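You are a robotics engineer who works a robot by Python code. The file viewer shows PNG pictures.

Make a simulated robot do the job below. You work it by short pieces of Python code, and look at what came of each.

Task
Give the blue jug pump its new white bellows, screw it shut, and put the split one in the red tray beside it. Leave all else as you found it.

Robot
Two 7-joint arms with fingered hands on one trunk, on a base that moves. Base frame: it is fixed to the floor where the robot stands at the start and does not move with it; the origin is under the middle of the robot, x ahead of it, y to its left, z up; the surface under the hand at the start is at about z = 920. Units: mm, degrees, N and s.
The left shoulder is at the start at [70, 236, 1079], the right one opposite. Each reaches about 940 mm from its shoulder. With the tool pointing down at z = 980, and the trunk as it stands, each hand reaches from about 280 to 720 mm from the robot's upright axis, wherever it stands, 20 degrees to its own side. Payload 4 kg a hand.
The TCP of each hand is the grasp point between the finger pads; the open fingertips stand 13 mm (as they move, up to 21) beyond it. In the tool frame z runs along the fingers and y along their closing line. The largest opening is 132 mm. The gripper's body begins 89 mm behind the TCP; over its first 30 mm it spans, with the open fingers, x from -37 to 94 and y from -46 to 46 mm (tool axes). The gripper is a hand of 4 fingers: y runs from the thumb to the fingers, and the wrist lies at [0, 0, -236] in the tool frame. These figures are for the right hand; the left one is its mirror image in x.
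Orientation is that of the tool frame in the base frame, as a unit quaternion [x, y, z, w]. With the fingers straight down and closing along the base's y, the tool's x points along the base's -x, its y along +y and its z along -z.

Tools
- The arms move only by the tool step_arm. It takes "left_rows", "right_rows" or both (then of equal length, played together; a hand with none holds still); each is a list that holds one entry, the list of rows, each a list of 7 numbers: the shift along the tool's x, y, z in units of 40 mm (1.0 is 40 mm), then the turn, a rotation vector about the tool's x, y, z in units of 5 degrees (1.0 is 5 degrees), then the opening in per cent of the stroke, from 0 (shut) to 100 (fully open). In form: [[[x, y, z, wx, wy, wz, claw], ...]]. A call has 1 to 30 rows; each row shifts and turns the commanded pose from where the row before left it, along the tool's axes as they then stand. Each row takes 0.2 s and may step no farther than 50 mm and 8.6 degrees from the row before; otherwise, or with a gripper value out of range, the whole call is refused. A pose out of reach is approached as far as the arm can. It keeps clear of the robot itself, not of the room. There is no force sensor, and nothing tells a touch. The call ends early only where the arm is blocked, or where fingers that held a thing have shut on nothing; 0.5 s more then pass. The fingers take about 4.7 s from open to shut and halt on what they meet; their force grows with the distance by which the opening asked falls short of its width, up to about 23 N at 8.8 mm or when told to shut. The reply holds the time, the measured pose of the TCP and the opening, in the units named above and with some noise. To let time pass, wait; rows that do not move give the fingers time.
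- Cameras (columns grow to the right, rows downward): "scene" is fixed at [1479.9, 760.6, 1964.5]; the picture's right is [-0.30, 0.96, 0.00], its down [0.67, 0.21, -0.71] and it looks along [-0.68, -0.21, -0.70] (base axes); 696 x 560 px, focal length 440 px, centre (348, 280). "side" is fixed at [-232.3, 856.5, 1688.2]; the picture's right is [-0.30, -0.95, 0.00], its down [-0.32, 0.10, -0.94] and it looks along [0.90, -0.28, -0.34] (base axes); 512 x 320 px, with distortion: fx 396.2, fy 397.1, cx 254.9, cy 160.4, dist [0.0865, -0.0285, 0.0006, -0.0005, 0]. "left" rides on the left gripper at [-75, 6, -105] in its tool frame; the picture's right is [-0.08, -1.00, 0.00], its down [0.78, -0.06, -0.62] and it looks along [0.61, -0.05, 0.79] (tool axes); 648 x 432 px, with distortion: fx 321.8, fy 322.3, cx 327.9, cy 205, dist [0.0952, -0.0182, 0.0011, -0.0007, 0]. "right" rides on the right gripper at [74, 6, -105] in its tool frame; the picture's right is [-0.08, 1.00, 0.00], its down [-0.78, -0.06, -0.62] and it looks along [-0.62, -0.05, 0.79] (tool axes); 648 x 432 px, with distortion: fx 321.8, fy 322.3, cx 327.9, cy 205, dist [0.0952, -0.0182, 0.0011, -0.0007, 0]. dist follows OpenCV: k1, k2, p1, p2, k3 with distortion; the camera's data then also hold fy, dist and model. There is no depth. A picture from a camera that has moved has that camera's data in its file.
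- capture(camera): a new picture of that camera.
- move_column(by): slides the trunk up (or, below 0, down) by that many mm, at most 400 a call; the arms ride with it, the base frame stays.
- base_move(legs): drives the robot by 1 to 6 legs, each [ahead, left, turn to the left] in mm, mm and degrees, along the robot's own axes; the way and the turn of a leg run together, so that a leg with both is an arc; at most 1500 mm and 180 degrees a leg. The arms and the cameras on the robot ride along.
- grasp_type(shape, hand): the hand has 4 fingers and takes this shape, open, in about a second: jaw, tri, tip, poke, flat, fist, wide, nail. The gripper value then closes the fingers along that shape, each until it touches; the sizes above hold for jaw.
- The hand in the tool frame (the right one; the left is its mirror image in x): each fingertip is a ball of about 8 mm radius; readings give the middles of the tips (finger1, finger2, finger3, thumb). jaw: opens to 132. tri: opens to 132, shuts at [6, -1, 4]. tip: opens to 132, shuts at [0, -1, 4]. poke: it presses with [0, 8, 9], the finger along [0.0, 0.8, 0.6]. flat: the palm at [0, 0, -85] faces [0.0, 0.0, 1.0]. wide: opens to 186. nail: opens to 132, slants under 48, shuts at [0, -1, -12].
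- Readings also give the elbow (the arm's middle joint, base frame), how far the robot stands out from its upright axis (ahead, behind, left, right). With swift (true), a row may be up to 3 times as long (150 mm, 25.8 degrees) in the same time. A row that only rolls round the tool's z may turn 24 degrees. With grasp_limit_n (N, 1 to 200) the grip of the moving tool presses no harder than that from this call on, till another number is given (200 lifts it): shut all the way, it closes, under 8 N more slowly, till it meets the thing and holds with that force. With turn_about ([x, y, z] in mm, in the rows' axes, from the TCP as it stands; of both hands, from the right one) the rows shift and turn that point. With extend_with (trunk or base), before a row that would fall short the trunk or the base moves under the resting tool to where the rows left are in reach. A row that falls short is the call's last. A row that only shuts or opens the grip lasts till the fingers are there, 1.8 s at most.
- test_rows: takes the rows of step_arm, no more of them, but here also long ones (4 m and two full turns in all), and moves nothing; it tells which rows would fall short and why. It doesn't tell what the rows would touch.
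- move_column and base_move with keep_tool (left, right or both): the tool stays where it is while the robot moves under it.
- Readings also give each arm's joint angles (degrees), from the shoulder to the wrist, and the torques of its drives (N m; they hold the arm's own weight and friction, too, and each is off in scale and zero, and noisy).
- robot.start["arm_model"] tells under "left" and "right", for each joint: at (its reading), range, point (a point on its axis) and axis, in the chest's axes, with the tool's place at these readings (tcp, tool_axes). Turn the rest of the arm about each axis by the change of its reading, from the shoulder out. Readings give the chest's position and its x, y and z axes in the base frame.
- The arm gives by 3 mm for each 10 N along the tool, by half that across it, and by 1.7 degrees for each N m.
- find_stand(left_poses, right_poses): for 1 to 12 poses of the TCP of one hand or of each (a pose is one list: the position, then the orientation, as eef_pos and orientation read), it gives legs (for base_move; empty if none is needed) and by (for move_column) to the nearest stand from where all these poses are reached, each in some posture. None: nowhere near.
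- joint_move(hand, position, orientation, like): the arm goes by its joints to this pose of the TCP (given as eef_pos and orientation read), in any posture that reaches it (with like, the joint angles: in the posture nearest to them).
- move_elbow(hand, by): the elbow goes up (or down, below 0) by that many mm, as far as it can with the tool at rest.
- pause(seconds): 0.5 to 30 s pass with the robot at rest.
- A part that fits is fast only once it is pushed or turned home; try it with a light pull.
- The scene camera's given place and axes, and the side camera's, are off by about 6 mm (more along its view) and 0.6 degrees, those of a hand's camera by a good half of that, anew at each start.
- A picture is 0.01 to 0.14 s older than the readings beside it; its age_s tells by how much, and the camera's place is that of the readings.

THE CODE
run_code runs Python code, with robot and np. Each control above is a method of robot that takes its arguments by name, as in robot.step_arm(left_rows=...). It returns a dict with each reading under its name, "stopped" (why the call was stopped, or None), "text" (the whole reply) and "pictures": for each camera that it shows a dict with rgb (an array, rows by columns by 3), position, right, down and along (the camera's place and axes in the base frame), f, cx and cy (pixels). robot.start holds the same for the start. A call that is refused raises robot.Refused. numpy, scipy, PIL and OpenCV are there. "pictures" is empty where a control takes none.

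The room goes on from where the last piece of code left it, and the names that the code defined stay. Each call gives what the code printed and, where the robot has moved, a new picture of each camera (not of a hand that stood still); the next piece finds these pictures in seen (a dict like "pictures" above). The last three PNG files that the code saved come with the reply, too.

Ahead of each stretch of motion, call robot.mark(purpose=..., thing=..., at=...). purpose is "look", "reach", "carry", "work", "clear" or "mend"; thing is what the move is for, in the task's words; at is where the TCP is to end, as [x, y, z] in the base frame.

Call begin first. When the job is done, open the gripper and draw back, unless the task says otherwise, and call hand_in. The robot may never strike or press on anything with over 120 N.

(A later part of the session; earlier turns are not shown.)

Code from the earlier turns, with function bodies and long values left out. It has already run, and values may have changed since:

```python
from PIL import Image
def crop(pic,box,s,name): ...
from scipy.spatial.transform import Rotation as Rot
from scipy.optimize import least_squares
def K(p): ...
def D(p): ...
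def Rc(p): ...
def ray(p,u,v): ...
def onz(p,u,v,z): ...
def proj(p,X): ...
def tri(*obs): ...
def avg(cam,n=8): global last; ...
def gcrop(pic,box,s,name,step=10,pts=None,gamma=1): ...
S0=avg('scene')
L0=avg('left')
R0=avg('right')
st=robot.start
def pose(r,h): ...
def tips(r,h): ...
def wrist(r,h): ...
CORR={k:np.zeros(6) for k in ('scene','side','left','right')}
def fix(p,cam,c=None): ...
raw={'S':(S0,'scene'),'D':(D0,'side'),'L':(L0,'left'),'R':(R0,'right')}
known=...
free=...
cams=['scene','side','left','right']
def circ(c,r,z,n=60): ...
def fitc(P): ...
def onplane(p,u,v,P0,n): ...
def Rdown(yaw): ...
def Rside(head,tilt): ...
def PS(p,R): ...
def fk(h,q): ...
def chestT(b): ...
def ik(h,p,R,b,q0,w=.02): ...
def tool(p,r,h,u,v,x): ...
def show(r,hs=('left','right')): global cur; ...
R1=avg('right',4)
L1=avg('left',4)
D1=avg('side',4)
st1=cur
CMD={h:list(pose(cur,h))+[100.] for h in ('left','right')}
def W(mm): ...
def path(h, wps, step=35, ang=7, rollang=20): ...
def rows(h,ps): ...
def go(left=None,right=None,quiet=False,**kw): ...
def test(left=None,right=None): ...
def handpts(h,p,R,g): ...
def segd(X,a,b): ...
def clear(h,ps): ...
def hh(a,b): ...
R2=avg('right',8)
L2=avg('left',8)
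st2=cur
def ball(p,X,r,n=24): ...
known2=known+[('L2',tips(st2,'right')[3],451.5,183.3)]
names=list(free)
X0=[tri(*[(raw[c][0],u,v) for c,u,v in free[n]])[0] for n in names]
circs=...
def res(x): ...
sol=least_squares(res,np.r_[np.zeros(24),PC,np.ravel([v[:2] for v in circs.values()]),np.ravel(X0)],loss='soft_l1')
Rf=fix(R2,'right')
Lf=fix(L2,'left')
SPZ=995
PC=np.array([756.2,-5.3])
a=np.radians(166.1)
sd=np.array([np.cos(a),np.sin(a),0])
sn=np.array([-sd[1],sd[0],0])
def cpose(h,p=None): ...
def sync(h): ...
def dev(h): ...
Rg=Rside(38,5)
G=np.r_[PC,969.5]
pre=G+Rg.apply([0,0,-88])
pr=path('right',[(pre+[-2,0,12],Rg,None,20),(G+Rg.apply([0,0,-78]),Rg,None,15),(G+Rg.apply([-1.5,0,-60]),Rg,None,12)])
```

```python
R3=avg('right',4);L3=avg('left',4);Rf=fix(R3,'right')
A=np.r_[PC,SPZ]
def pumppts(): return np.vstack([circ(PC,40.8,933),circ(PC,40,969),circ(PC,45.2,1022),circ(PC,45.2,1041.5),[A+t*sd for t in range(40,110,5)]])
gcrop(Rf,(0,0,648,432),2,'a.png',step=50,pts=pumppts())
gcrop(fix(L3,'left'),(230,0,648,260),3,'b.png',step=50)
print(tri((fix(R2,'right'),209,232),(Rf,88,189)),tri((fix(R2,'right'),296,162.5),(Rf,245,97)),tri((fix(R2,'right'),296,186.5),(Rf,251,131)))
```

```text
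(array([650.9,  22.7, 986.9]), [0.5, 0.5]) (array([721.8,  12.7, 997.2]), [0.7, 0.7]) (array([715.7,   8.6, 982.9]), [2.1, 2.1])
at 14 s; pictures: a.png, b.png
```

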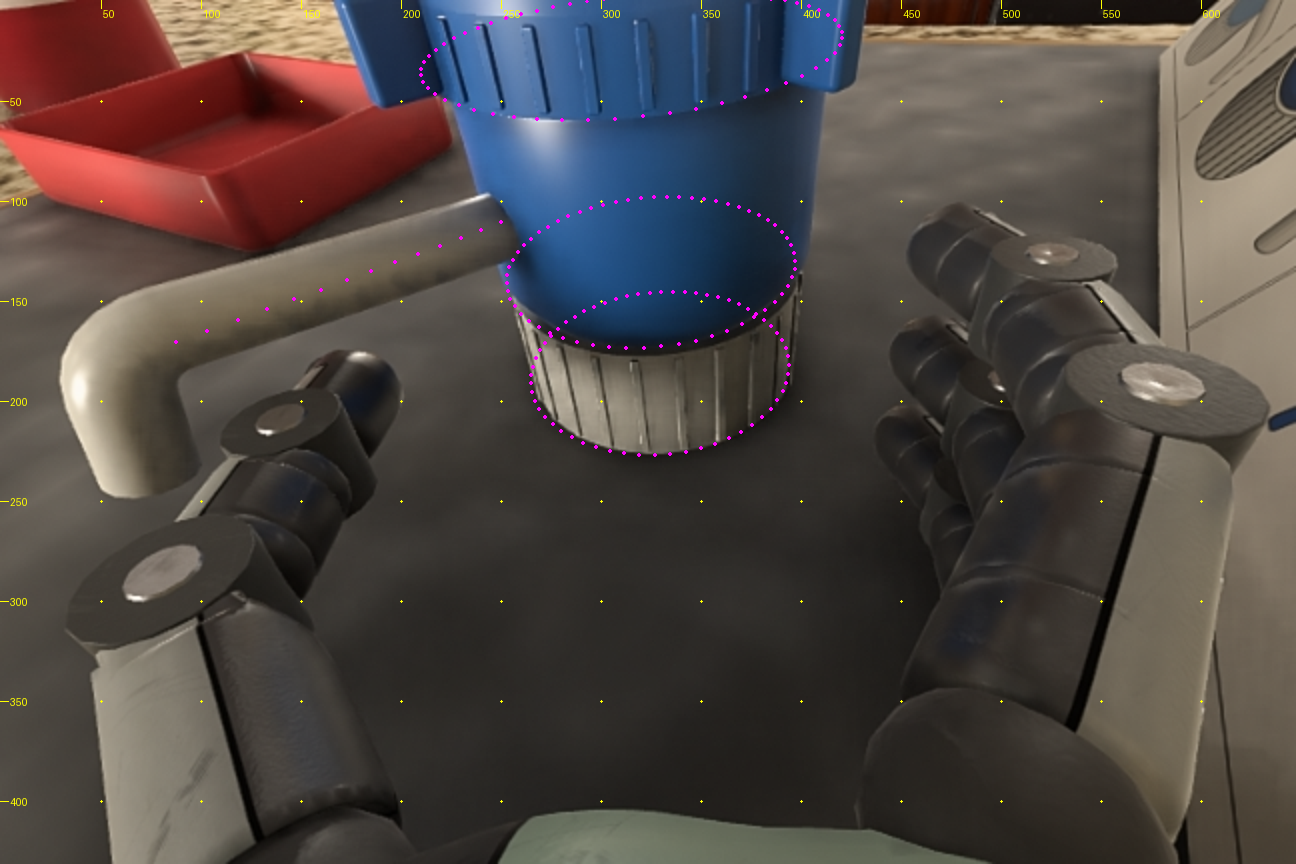

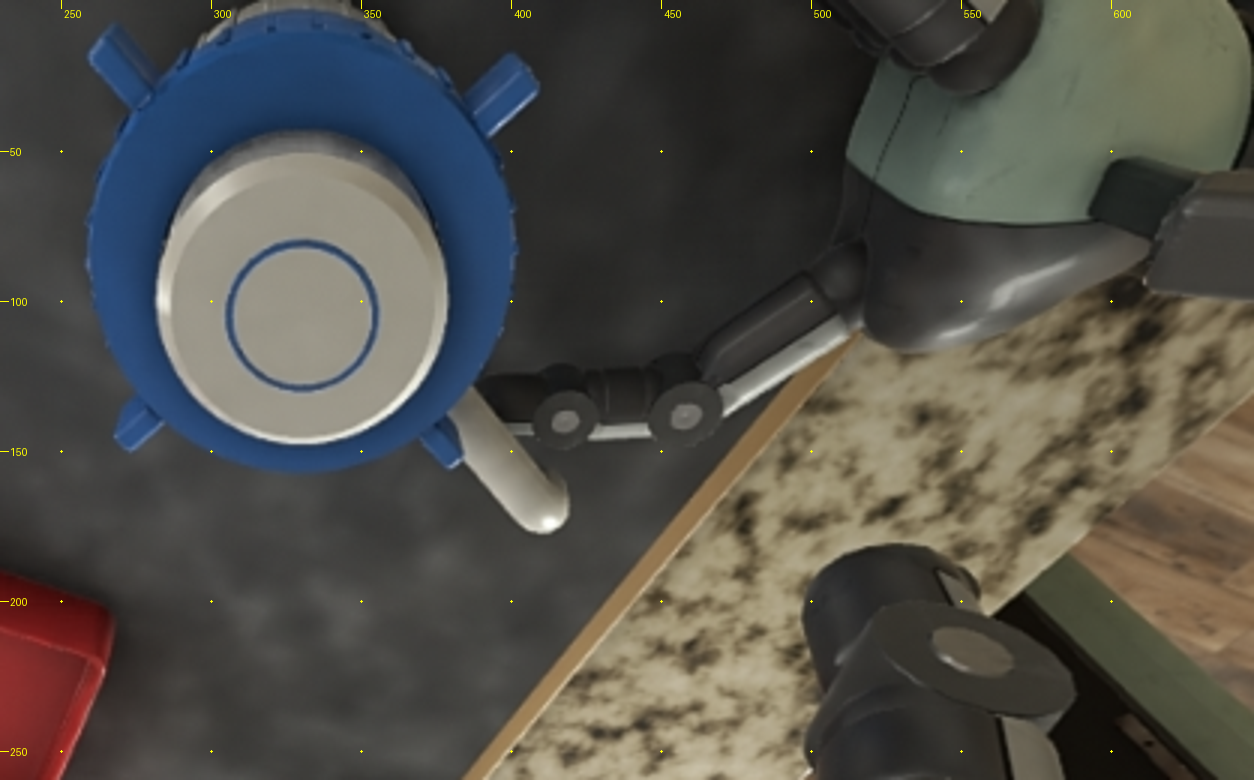

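```python
print('thumb disc',tri((Rf,80,285),(fix(L3,'left'),458,137.5)))
G=np.r_[PC+[.6,.2],967.3]
pr=path('right',[(G+Rg.apply([0,0,-45]),Rg,None,15),(G,Rg,W(100),15)])
pl=path('left',[([*PC,1095],Rdown(30.6),W(110),14)])
robot.mark(purpose='reach',thing='blue jug pump',at=G.tolist())
r=go(pl,pr);dev('right')
R4=avg('right',2)
if not r['stopped'] and np.linalg.norm(cpose('right')[0]-G)<3.5:
    r=go(right=path('right',[(None,None,0)]));dev('right');print(r['right_fingertips'])
R5=avg('right',4);L5=avg('left',4)
gcrop(fix(R4,'right'),(0,0,648,432),1.6,'a.png',step=50,pts=pumppts())
gcrop(fix(R5,'right'),(0,0,648,432),1.6,'b.png',step=50,pts=pumppts())
gcrop(fix(L5,'left'),(150,0,648,330),2.5,'c.png',step=50,pts=np.vstack([pumppts()[180:],circ(PC,15.1,1059.4)]))
```

```text
thumb disc (array([630.4, -22.1, 988.9]), [0.3, 0.3])
t 15.4 stopped None
left [ 756.3   -3.3 1095.8] yaw 30.5 z [0.003, -0.002, -1.0] w 112.3 q [119.3, 17.7, -138.3, 74.7, -59.0, 36.2, -162.4] tau [21.34, -0.69, 5.3, -5.15, 0.14, -0.04, -0.05]
right [754.1  -3.5 968.4] yaw 307.8 z [0.787, 0.611, -0.084] w 100.8 q [49.3, 9.7, -89.2, 64.4, 14.8, 8.4, 146.0] tau [16.55, -3.81, 8.68, 7.37, 2.11, 0.68, 0.15]
  err [0.1 2.  0.8] [-0.1 -0.2 -0.1]
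  err [-2.7  1.6  1.1] [ 0.1 -0.2 -0.2]
dev right [755.4  -3.3 968.6] [-1.4  1.8  1.3] [ 0.1 -0.2 -0. ]
t 17.8 stopped None
right [755.6  -4.1 967.6] yaw 307.9 z [0.786, 0.612, -0.084] w 74.7 q [49.3, 9.6, -89.2, 64.3, 14.8, 8.4, 146.0] tau [16.35, -3.68, 7.87, 7.16, 1.63, 1.01, 0.14]
  err [-1.2  1.   0.3] [ 0.1 -0.2 -0.1]
dev right [755.3  -4.6 966.7] [-1.5  0.5 -0.6] [ 0.2 -0.1 -0.2]
[[23.2, 47.1, 4.6], [-0.3, 45.1, 4.7], [-22.8, 46.6, 5.7], [0.6, -45.7, 3.8]]
at 18 s; pictures: scene, right, left, side, a.png, b.png, c.png
```

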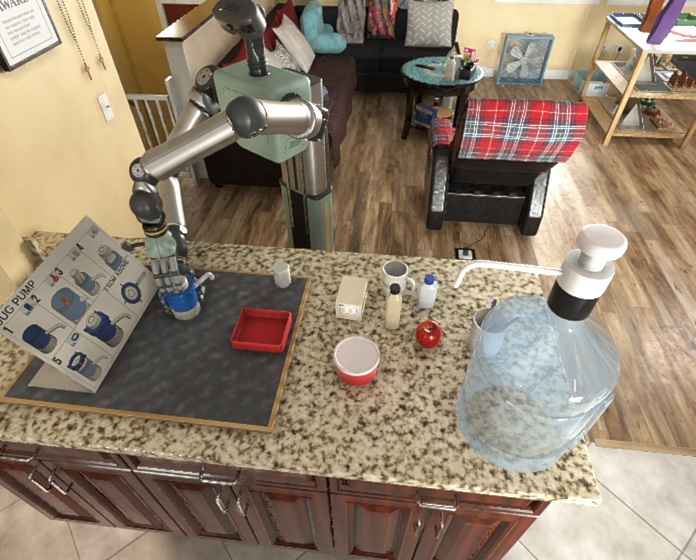

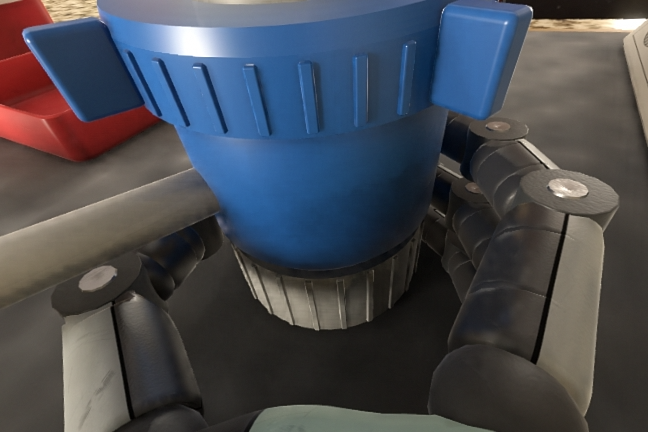

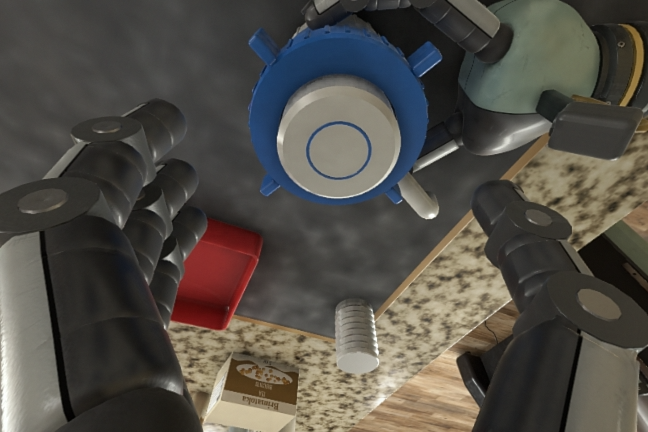

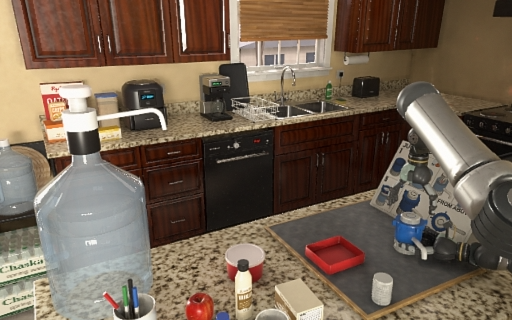

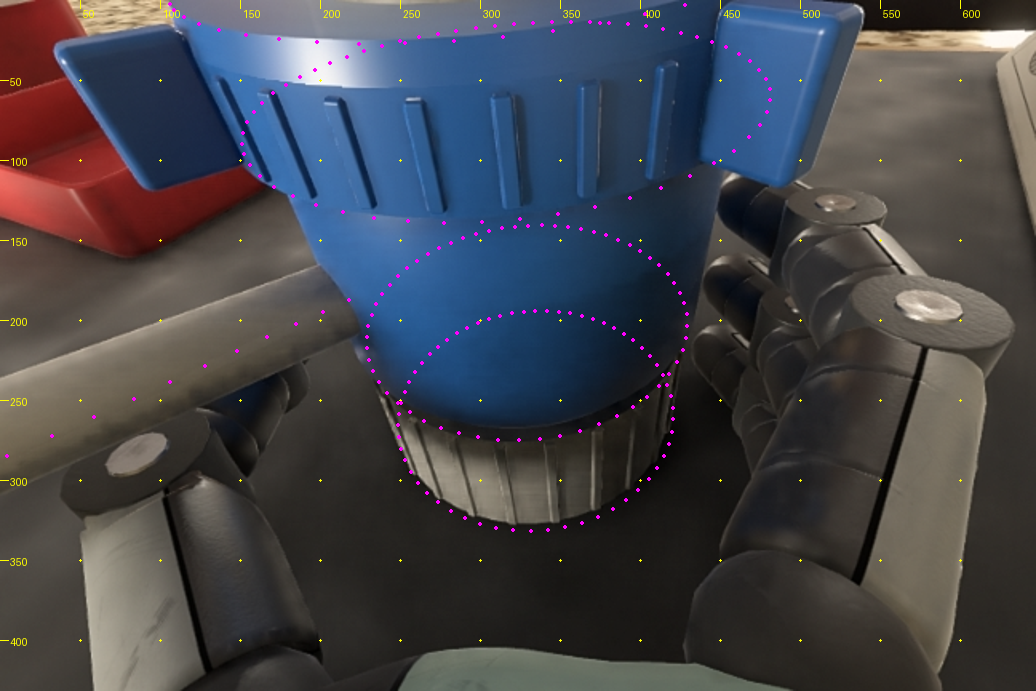

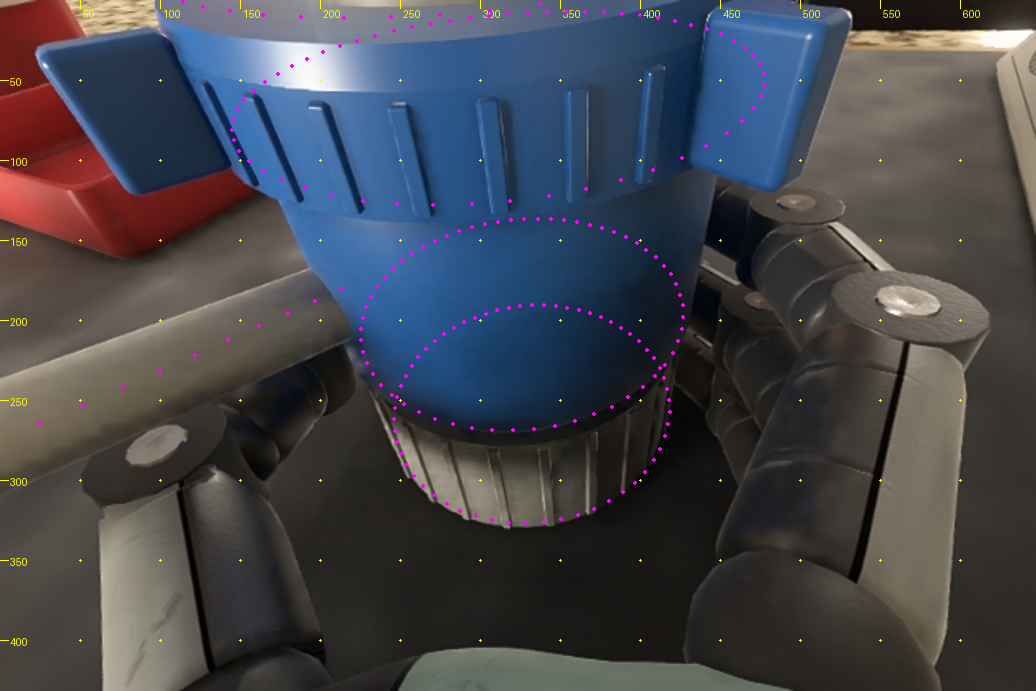

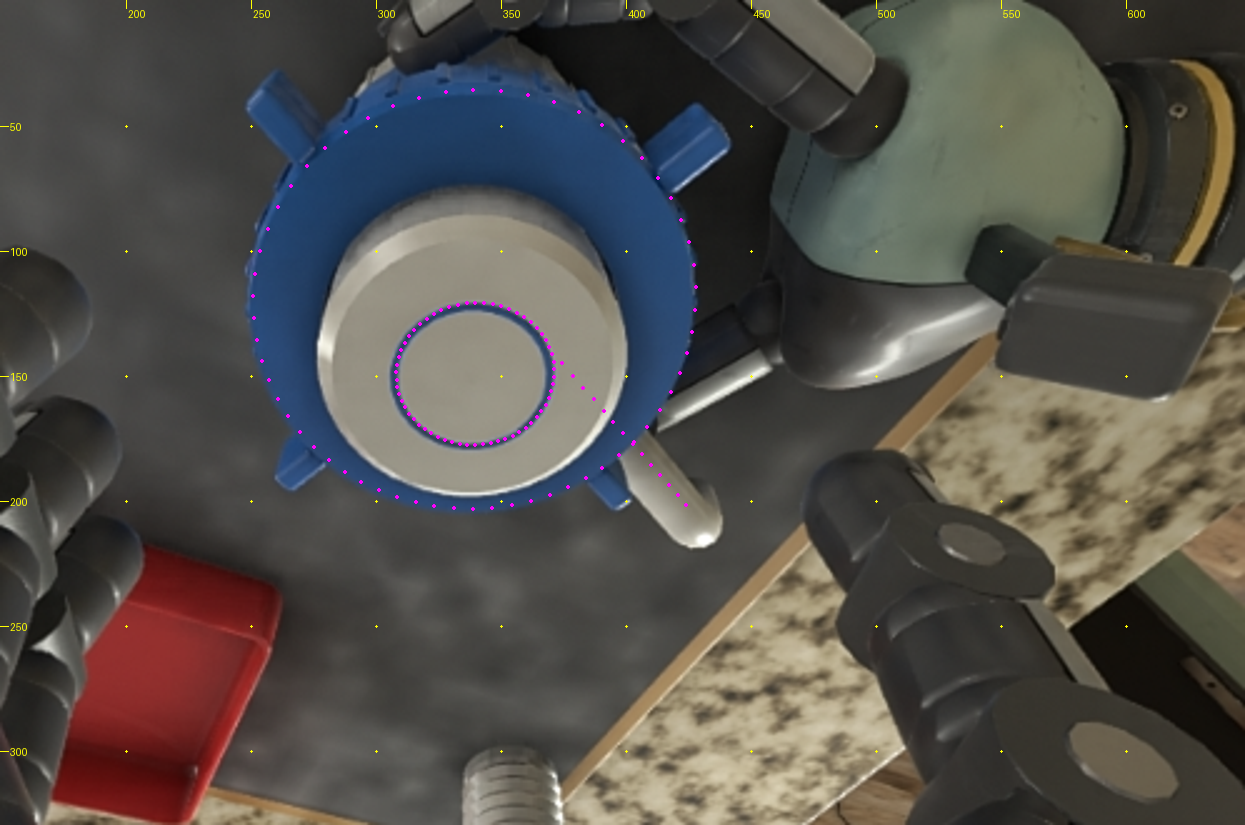

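```python
PC=np.array([756.4,-4.9])
robot.mark(purpose='reach',thing='screw ring of the blue jug pump',at=[*PC,1035])
LC=PC+[0,-.6]
r=go(path('left',[([*LC,1035],None,W(104),15)]));dev('left')
L6=avg('left',2)
if not r['stopped']:
    r=go(path('left',[(None,None,0)]));dev('left');print(r['left_fingertips'],r['right_joint torques'])
R7=avg('right',2);L7=avg('left',2)
gcrop(fix(L6,'left'),(0,0,648,432),1.6,'a.png',step=50,pts=np.vstack([pumppts()[180:],circ(PC,15.1,1059.4)]))
```

```text
t 19.9 stopped None
left [ 754.9   -6.3 1037.3] yaw 30.5 z [0.003, -0.002, -1.0] w 102.3 q [113.3, 17.7, -138.3, 74.1, -55.2, 31.6, -160.7] tau [22.0, -0.63, 5.39, -4.98, 0.07, 0.01, -0.02]
  err [-1.5 -0.8  2.3] [-0.1 -0.2 -0.1]
dev left [ 756.3   -5.7 1036.2] [-0.1 -0.2  1.2] [-0.2 -0.2  0. ]
t 21.6 stopped None
left [ 754.9   -6.3 1037.1] yaw 30.5 z [0.003, -0.002, -1.0] w 81.4 q [113.3, 17.7, -138.3, 74.1, -55.2, 31.5, -160.6] tau [22.34, -0.68, 6.16, -4.88, 0.21, 0.3, -0.09]
  err [-1.5 -0.8  2.1] [-0.1 -0.2 -0.1]
dev left [ 756.4   -5.7 1036.1] [ 0.  -0.2  1.1] [-0.2 -0.3  0.1]
[[-23.8, 45.5, 4.5], [0.5, 51.6, 4.7], [22.6, 47.7, 5.0], [0.2, -54.3, 2.9]] [16.06, -3.28, 8.03, 6.93, 1.77, 0.45, 0.08]
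at 22 s; pictures: scene, left, side, a.png
```

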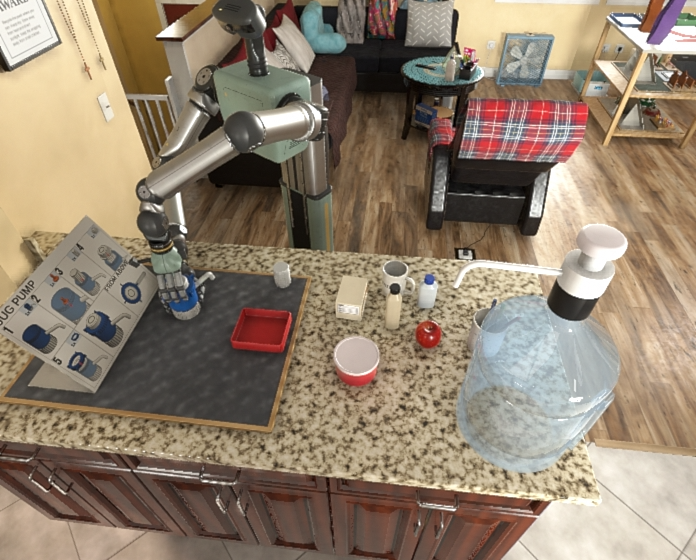

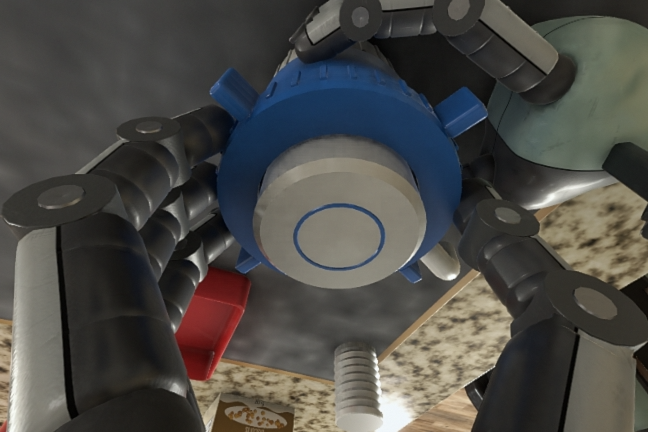

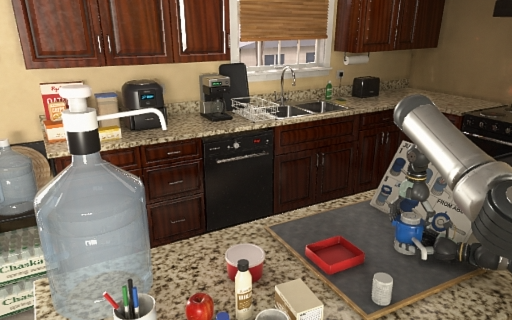

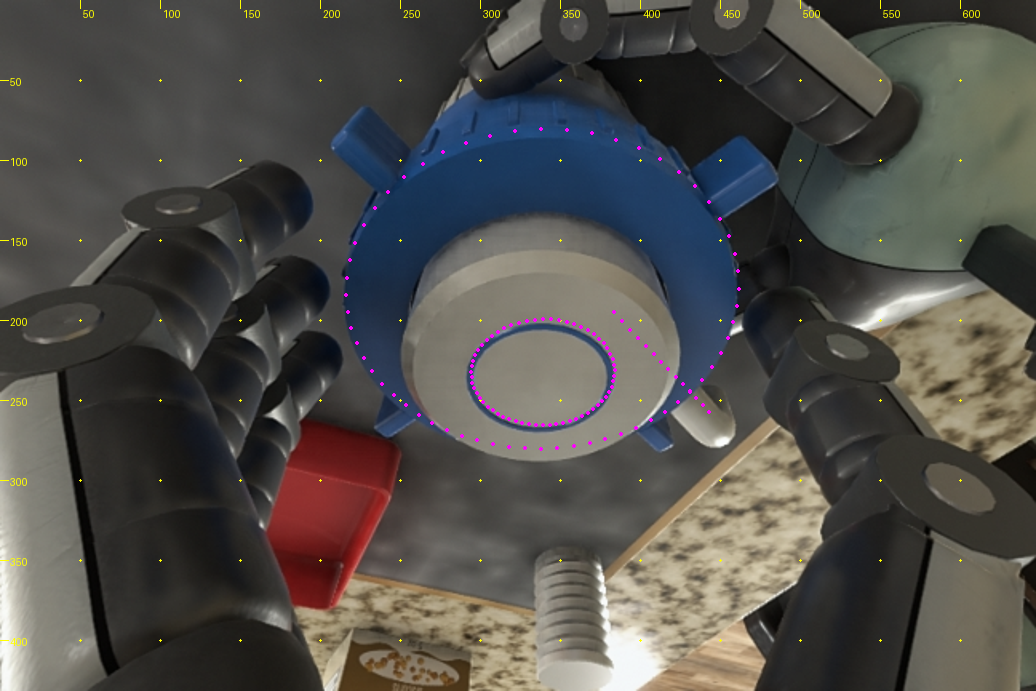

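```python
def turn(y0,y1,z0,z1,c,stepd=12,g=0):
    n=int(np.ceil(abs(y1-y0)/stepd)); return [(np.r_[c,z0+(z1-z0)*i/n],Rdown(y0+(y1-y0)*i/n),g) for i in range(1,n+1)]
robot.mark(purpose='work',thing='screw ring of the blue jug pump',at=[*LC,1036])
r=go(turn(30.6,50.6,1035,1035.1,LC,5)+turn(50.6,90.6,1035.1,1035.5,LC,10));dev('left');print(r['left_fingertips'],r['right_joint torques'],r['right_eef_pos'])
R8=avg('right',2)
Image.fromarray(np.vstack([R7['rgb'],R8['rgb']])).resize((972,1296),Image.BICUBIC).save('a.png')
```

```text
t 23.6 stopped None
left [ 756.4   -5.  1036.5] yaw 90.7 z [0.002, 0.0, -1.0] w 80.4 q [106.6, 21.5, -123.8, 69.5, -69.0, 23.6, -109.5] tau [23.05, -0.12, 7.4, -4.15, 0.94, -0.38, -0.03]
  err [0.  0.5 1. ] [ 0.  -0.1  0.1]
dev left [ 756.5   -3.9 1036.4] [0.1 1.6 0.9] [-0.  -0.2  0. ]
[[-23.8, 45.5, 4.5], [0.5, 51.6, 4.7], [22.6, 47.7, 5.0], [0.2, -54.3, 2.9]] [15.91, -4.71, 6.76, 8.39, 1.2, 1.2, 0.06] [755.7, -4.5, 967.7]
at 24 s; pictures: scene, left, side, a.png
```

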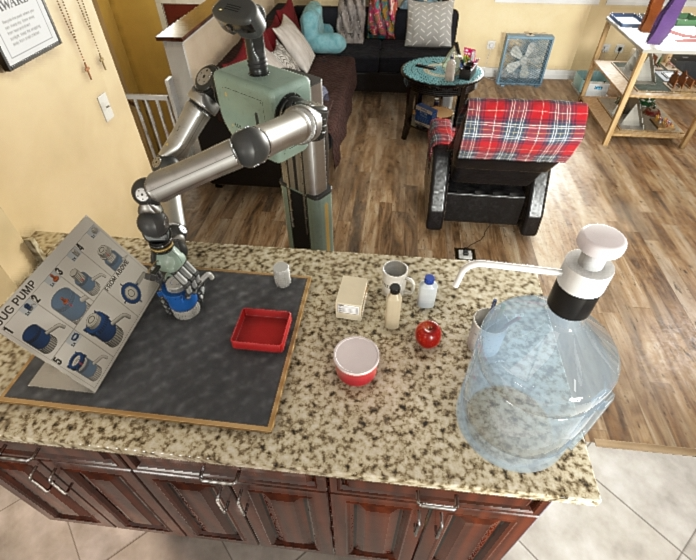

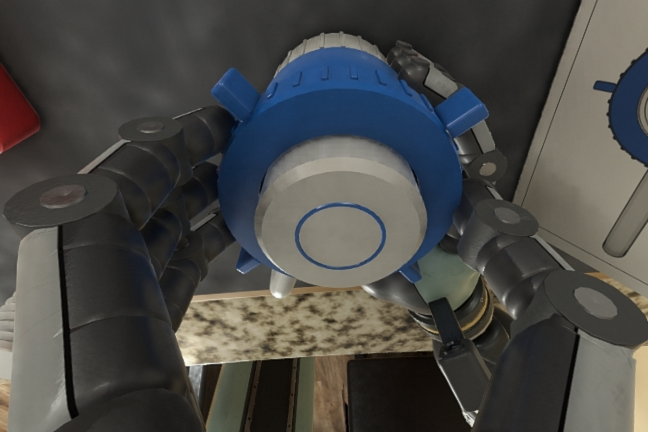

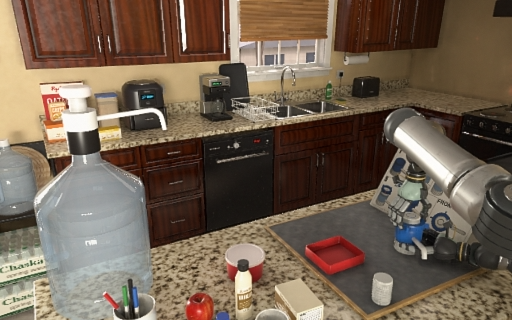

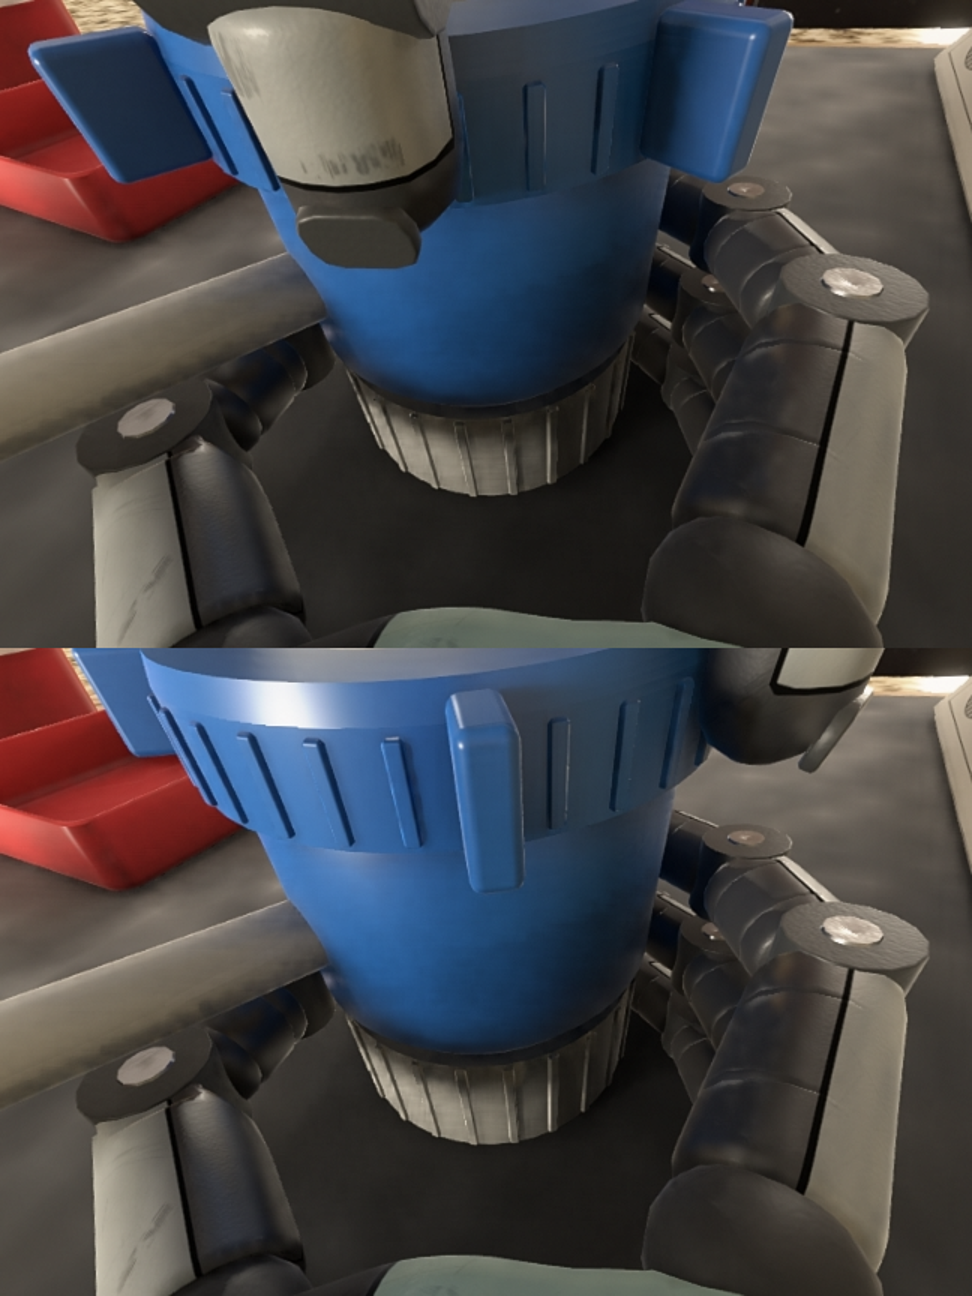

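```python
r=go(turn(90.6,210.6,1035.5,1036.5,LC,15));dev('left');print(r['right_joint torques'],r['right_eef_pos'])
R9=avg('right',3)
gcrop(R5,(0,0,648,160),2.2,'a.png',step=20);gcrop(R7,(0,0,648,160),2.2,'b.png',step=20);gcrop(R9,(0,0,648,160),2.2,'c.png',step=20)
```

```text
t 25.7 stopped None
left [ 755.5   -4.8 1038.9] yaw 210.8 z [-0.001, 0.003, -1.0] w 80.3 q [103.9, 22.6, -117.9, 68.2, -73.7, 20.0, 8.1] tau [22.91, 0.25, 6.69, -4.24, 1.05, -1.12, 0.05]
  err [-0.9  0.7  2.4] [0.2 0.  0.2]
dev left [ 756.7   -5.7 1038.7] [ 0.3 -0.2  2.2] [0.1 0.1 0.3]
[15.3, -5.34, 6.25, 8.55, 1.06, 1.7, 0.04] [756.4, -3.4, 967.8]
at 26 s; pictures: scene, left, side, a.png, b.png, c.png
```

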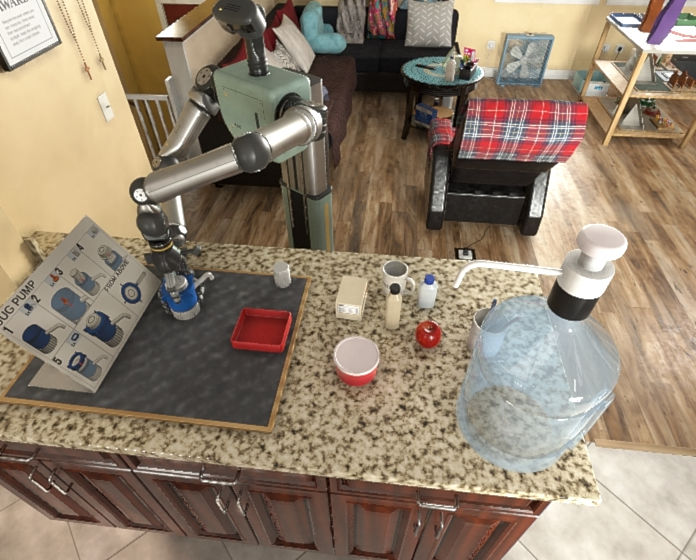

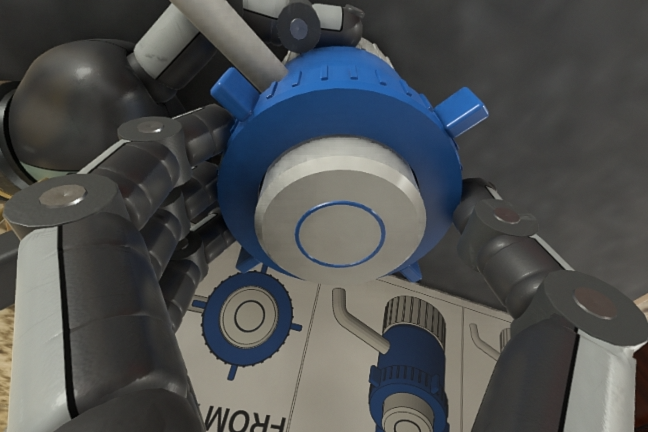

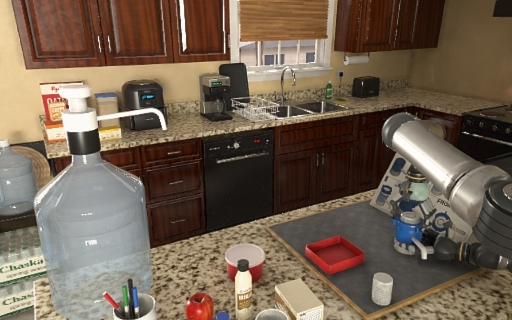

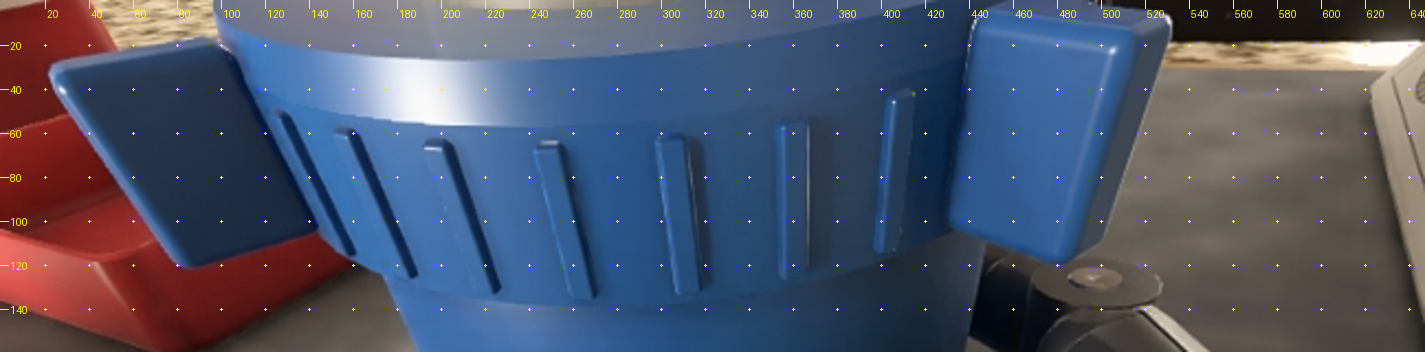

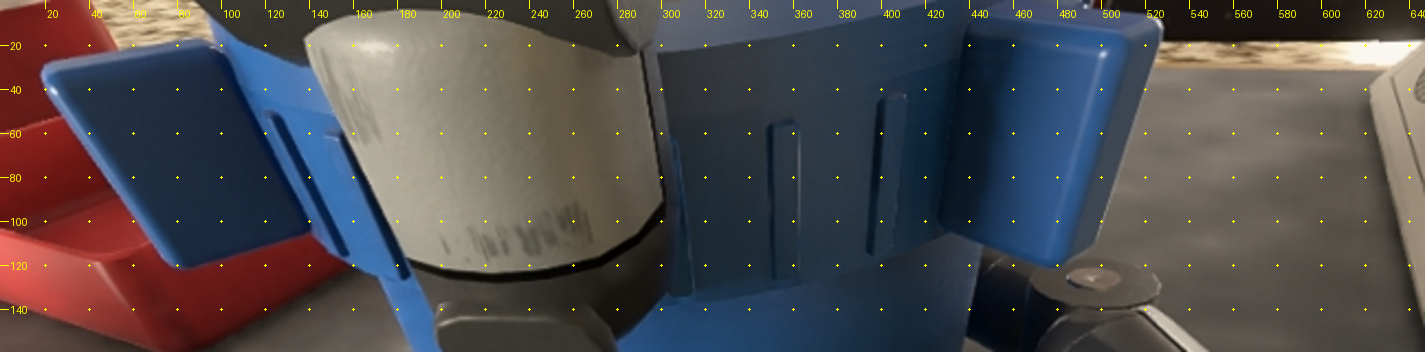

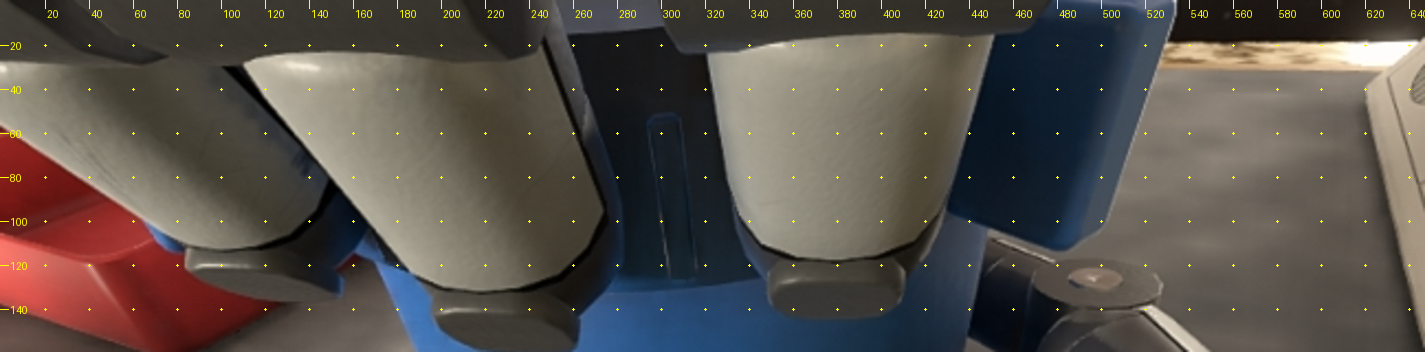

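```python
def oncyl(p,u,v,c,rad):
    o,d=ray(p,u,v);a=d[:2]@d[:2];b=(o[:2]-c)@d[:2];cc=(o[:2]-c)@(o[:2]-c)-rad**2
    X=o+d*(-b-np.sqrt(b*b-a*cc))/a; return round(X[2],2),round(np.degrees(np.arctan2(*(X[:2]-c)[::-1]))%360,1)
RF=fix(R5,'right');RF['position']=np.mean([fix(p,'right')['position'] for p in (R5,R7,R8,R9)],0)
print(oncyl(RF,301,61,PC,46),oncyl(RF,301,51,PC,46),oncyl(RF,290,137.5,PC,45.2),oncyl(RF,290,131.5,PC,45.2))
r=go(turn(210.6,300.6,1036.5,1037.8,LC,15));dev('left');print(r['right_joint torques'],r['right_eef_pos'])
R10=avg('right',3)
r=go(turn(300.6,365.6,1037.8,1039.5,LC,15));dev('left');print(r['right_joint torques'],r['right_eef_pos'])
R11=avg('right',3)
gcrop(R8,(0,0,648,160),2.2,'a.png',step=20);gcrop(R10,(0,0,648,160),2.2,'b.png',step=20);gcrop(R11,(0,0,648,350),2.2,'c.png',step=20)
```

```text
(np.float64(1036.14), np.float64(220.1)) (np.float64(1037.64), np.float64(220.4)) (np.float64(1021.7), np.float64(214.8)) (np.float64(1023.03), np.float64(215.0))
t 27.4 stopped None
left [ 755.1   -7.3 1039. ] yaw 300.7 z [0.003, -0.003, -1.0] w 79.8 q [103.7, 22.8, -117.1, 68.4, -74.0, 19.4, 97.9] tau [23.18, 0.59, 6.84, -3.84, 0.28, -0.89, -0.02]
  err [-1.3 -1.8  1.2] [-0.2 -0.2  0.1]
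dev left [ 756.    -7.4 1040. ] [-0.4 -1.9  2.2] [-0.1 -0.1  0.1]
[15.27, -4.25, 6.46, 7.85, 1.43, 1.4, 0.07] [755.7, -2.9, 967.4]
t 28.7 stopped None
left [ 756.5   -4.5 1038.8] yaw 5.8 z [0.0, 0.0, -1.0] w 79.7 q [102.1, 23.0, -113.8, 66.5, -76.8, 17.7, 160.9] tau [24.47, -0.05, 7.82, -3.58, 0.19, -0.43, -0.01]
  err [ 0.1  1.  -0.7] [0.  0.  0.2]
dev left [ 756.4   -5.6 1039.7] [-0.  -0.1  0.2] [-0.1  0.3  0.2]
[15.73, -2.42, 7.49, 6.89, 1.39, 0.4, 0.08] [756.2, -2.3, 968.0]
at 29 s; pictures: scene, left, side, a.png, b.png, c.png
```

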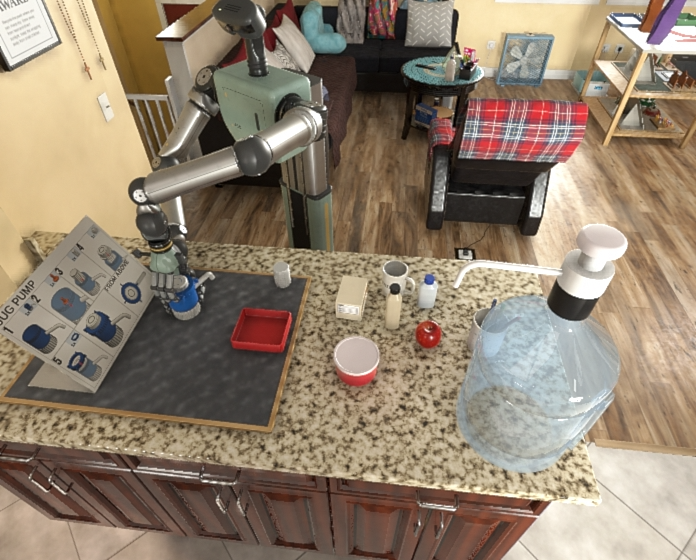

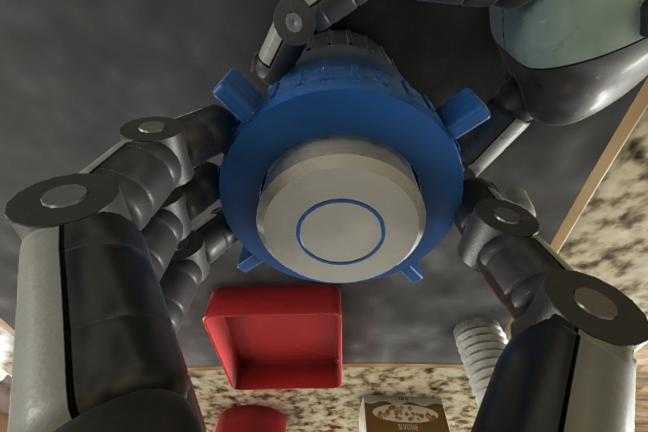

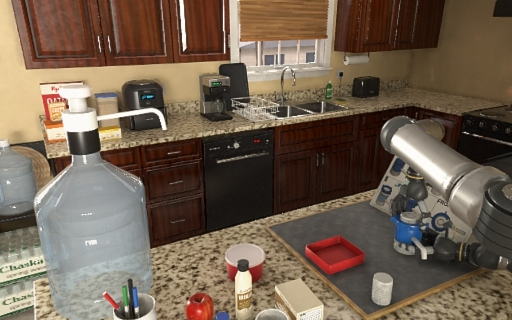

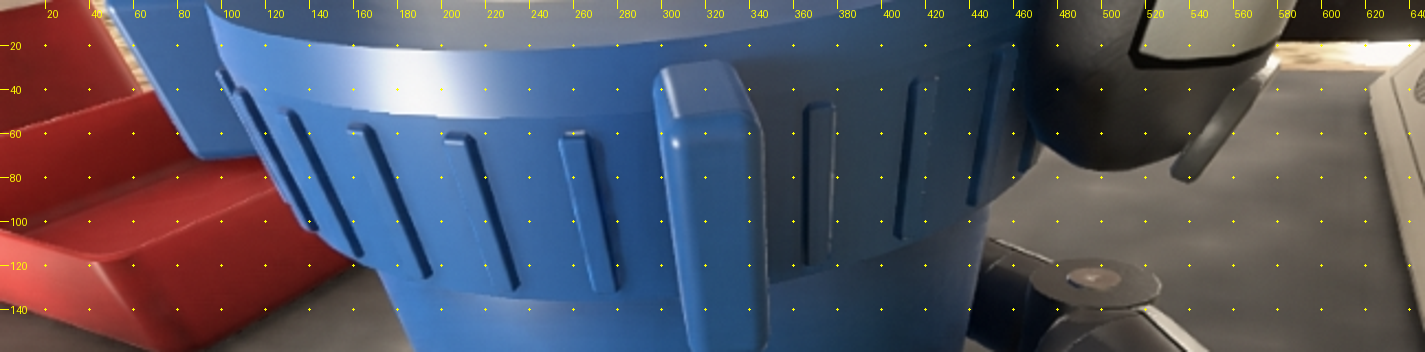

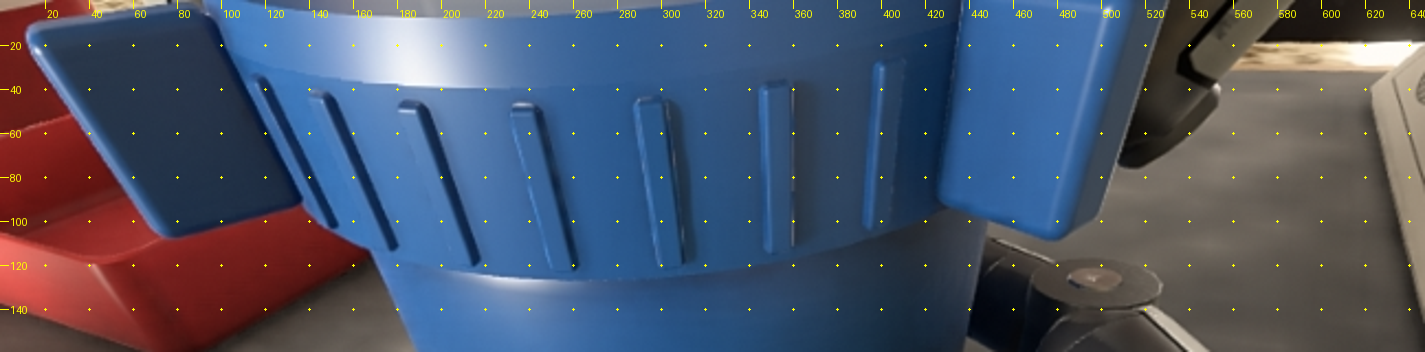

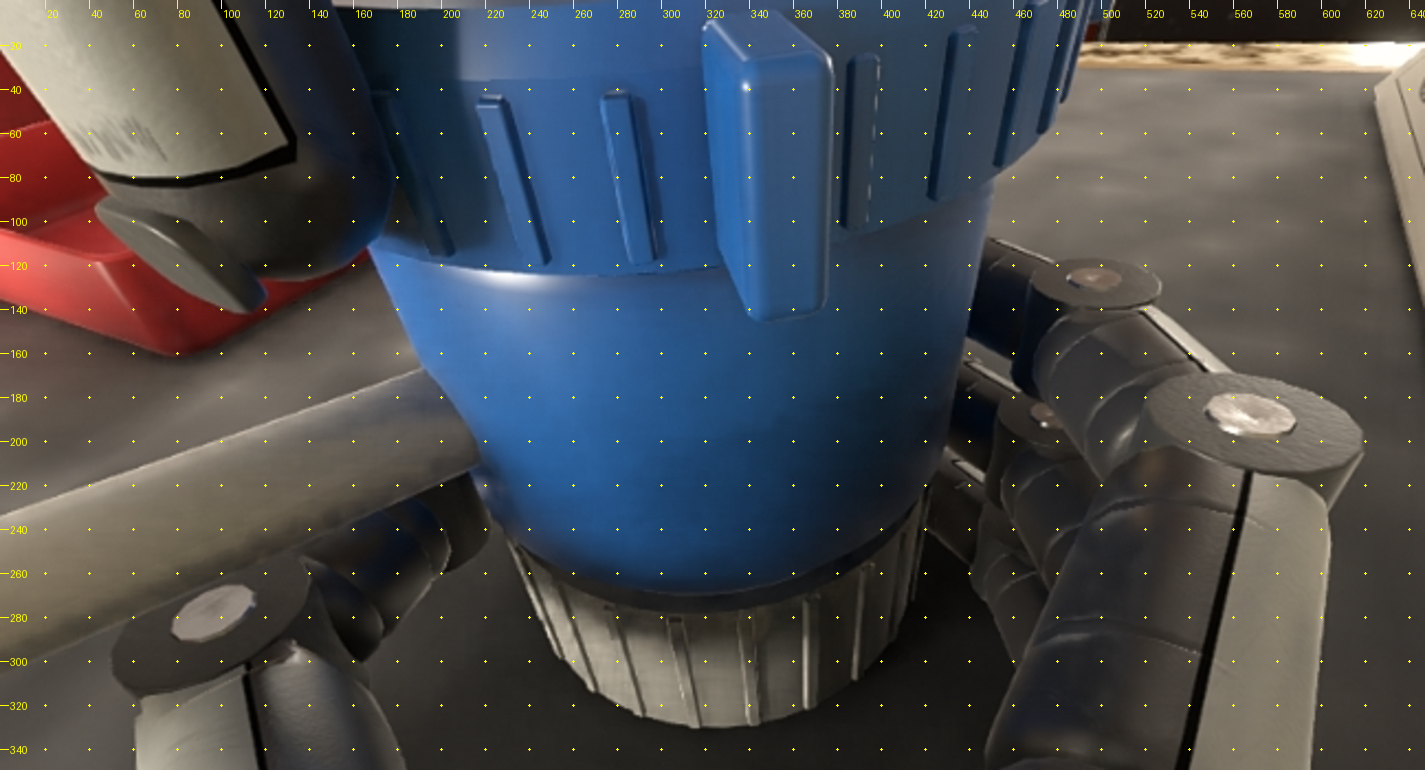

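```python
robot.mark(purpose='reach',thing='screw ring of the blue jug pump',at=[*LC,1038])
g=W(106)
ps=[(np.r_[LC,1038.5],Rdown(365.6),g)]
r=go([(CMD['left'][0],CMD['left'][1],g)]);print(r['left_fingertips'])
if r['left_width']>98:
    ps=[(np.r_[LC,1052],Rdown(365.6),g),(np.r_[LC,1062],Rdown(364),g)]+turn(364,97,1063,1063,LC,23,g)+[(np.r_[LC,1058],Rdown(95.6),g),(np.r_[LC,1047],Rdown(95.6),g),(np.r_[LC,1038],Rdown(95.6),g)]
    r=go(ps);dev('left')
R12=avg('right',2);gcrop(R12,(0,0,648,350),1.6,'a.png',step=20)
```

```text
t 30.8 stopped None
left [ 756.    -5.2 1040.6] yaw 5.4 z [0.0, 0.0, -1.0] w 106.7 q [102.3, 22.9, -113.9, 66.5, -76.8, 17.6, 160.7] tau [22.26, -0.56, 7.16, -2.2, 0.2, -0.14, 0.08]
  err [-0.4  0.3  1.1] [ 0.   0.  -0.2]
[[-22.8, 60.5, 6.3], [-0.4, 60.5, 4.8], [23.6, 60.2, 5.3], [0.7, -63.1, 3.1]]
t 34.7 stopped None
left [ 756.1   -4.3 1040.2] yaw 95.4 z [0.008, -0.002, -1.0] w 106.7 q [109.4, 20.6, -128.6, 71.8, -64.7, 26.1, -101.6] tau [23.07, -0.12, 6.83, -3.88, 0.25, -0.19, 0.04]
  err [-0.3  1.2  2.2] [-0.1 -0.5 -0.2]
dev left [ 756.3   -5.6 1039.1] [-0.1 -0.1  1.1] [-0.  -0.4 -0.1]
at 35 s; pictures: scene, left, side, a.png
```

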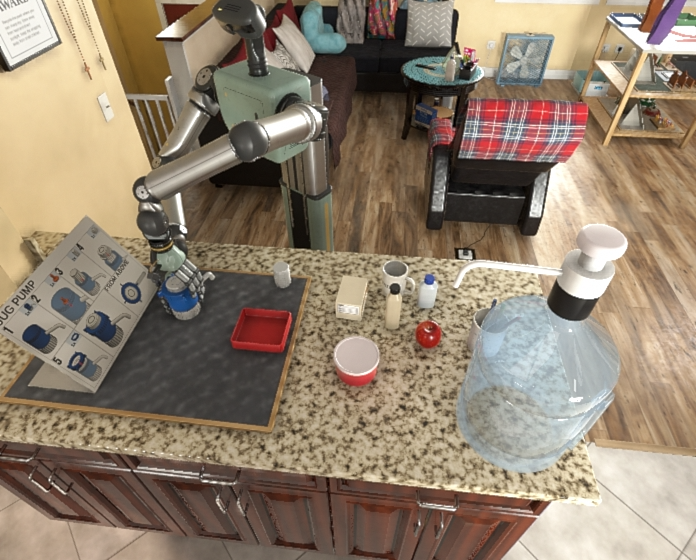

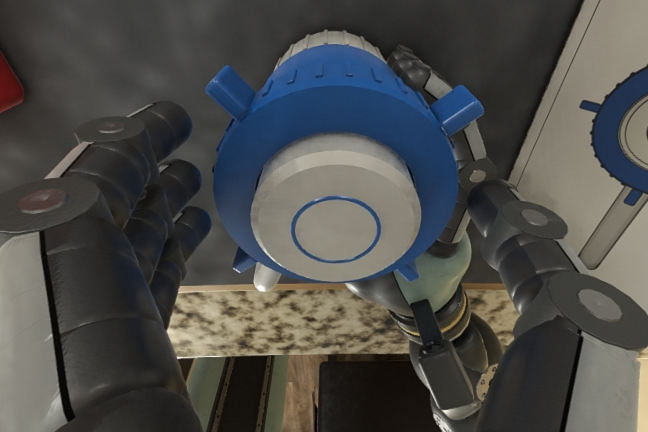

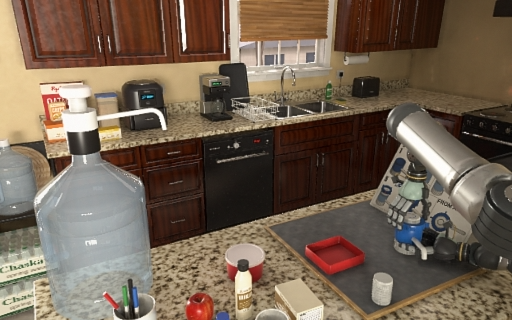

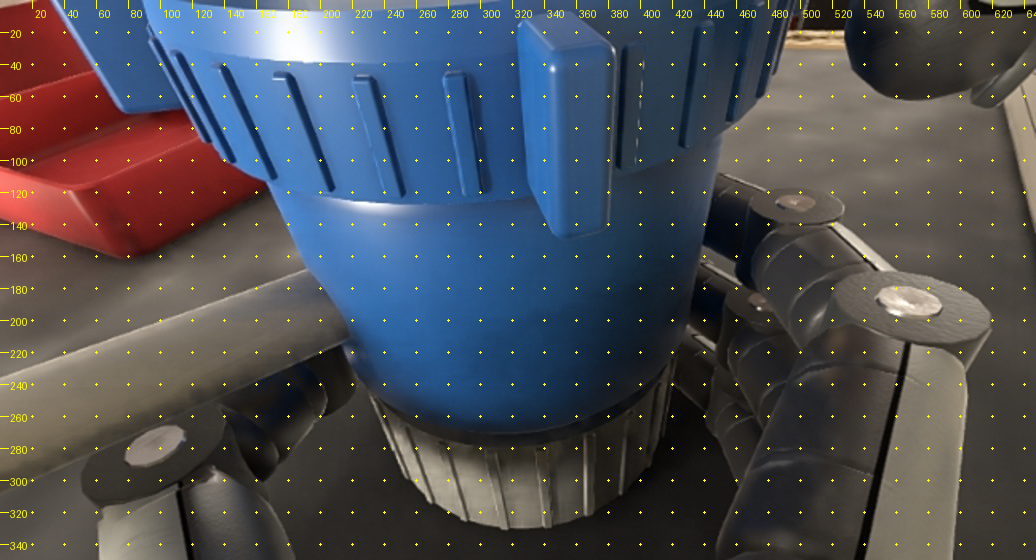

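```python
robot.mark(purpose='work',thing='screw ring of the blue jug pump',at=[*LC,1042])
r=go([(CMD['left'][0],CMD['left'][1],0)]+turn(95.6,120.6,1038,1041.5,LC,8.5));dev('left');print(r['left_fingertips'],r['right_joint torques'],r['right_eef_pos'])
R13=avg('right',3);gcrop(R13,(0,0,648,350),2.2,'a.png',step=20)
```

```text
t 37.3 stopped None
left [ 757.4   -5.8 1041.7] yaw 120.7 z [0.008, 0.0, -1.0] w 82.6 q [107.0, 21.7, -123.3, 70.2, -69.4, 23.2, -79.2] tau [25.6, -0.41, 8.72, -3.94, 0.29, 0.03, 0.08]
  err [ 1.  -0.3  0.2] [ 0.  -0.5  0.1]
dev left [ 755.9   -7.8 1039.4] [-0.5 -2.3 -2.1] [-0.  -0.5  0.1]
[[-23.1, 47.7, 5.4], [-1.0, 55.0, 4.4], [23.1, 49.0, 4.7], [0.9, -53.1, 4.8]] [15.37, -3.3, 6.54, 7.15, 0.76, 0.38, 0.11] [755.4, -4.8, 968.1]
at 37 s; pictures: scene, left, side, a.png
```

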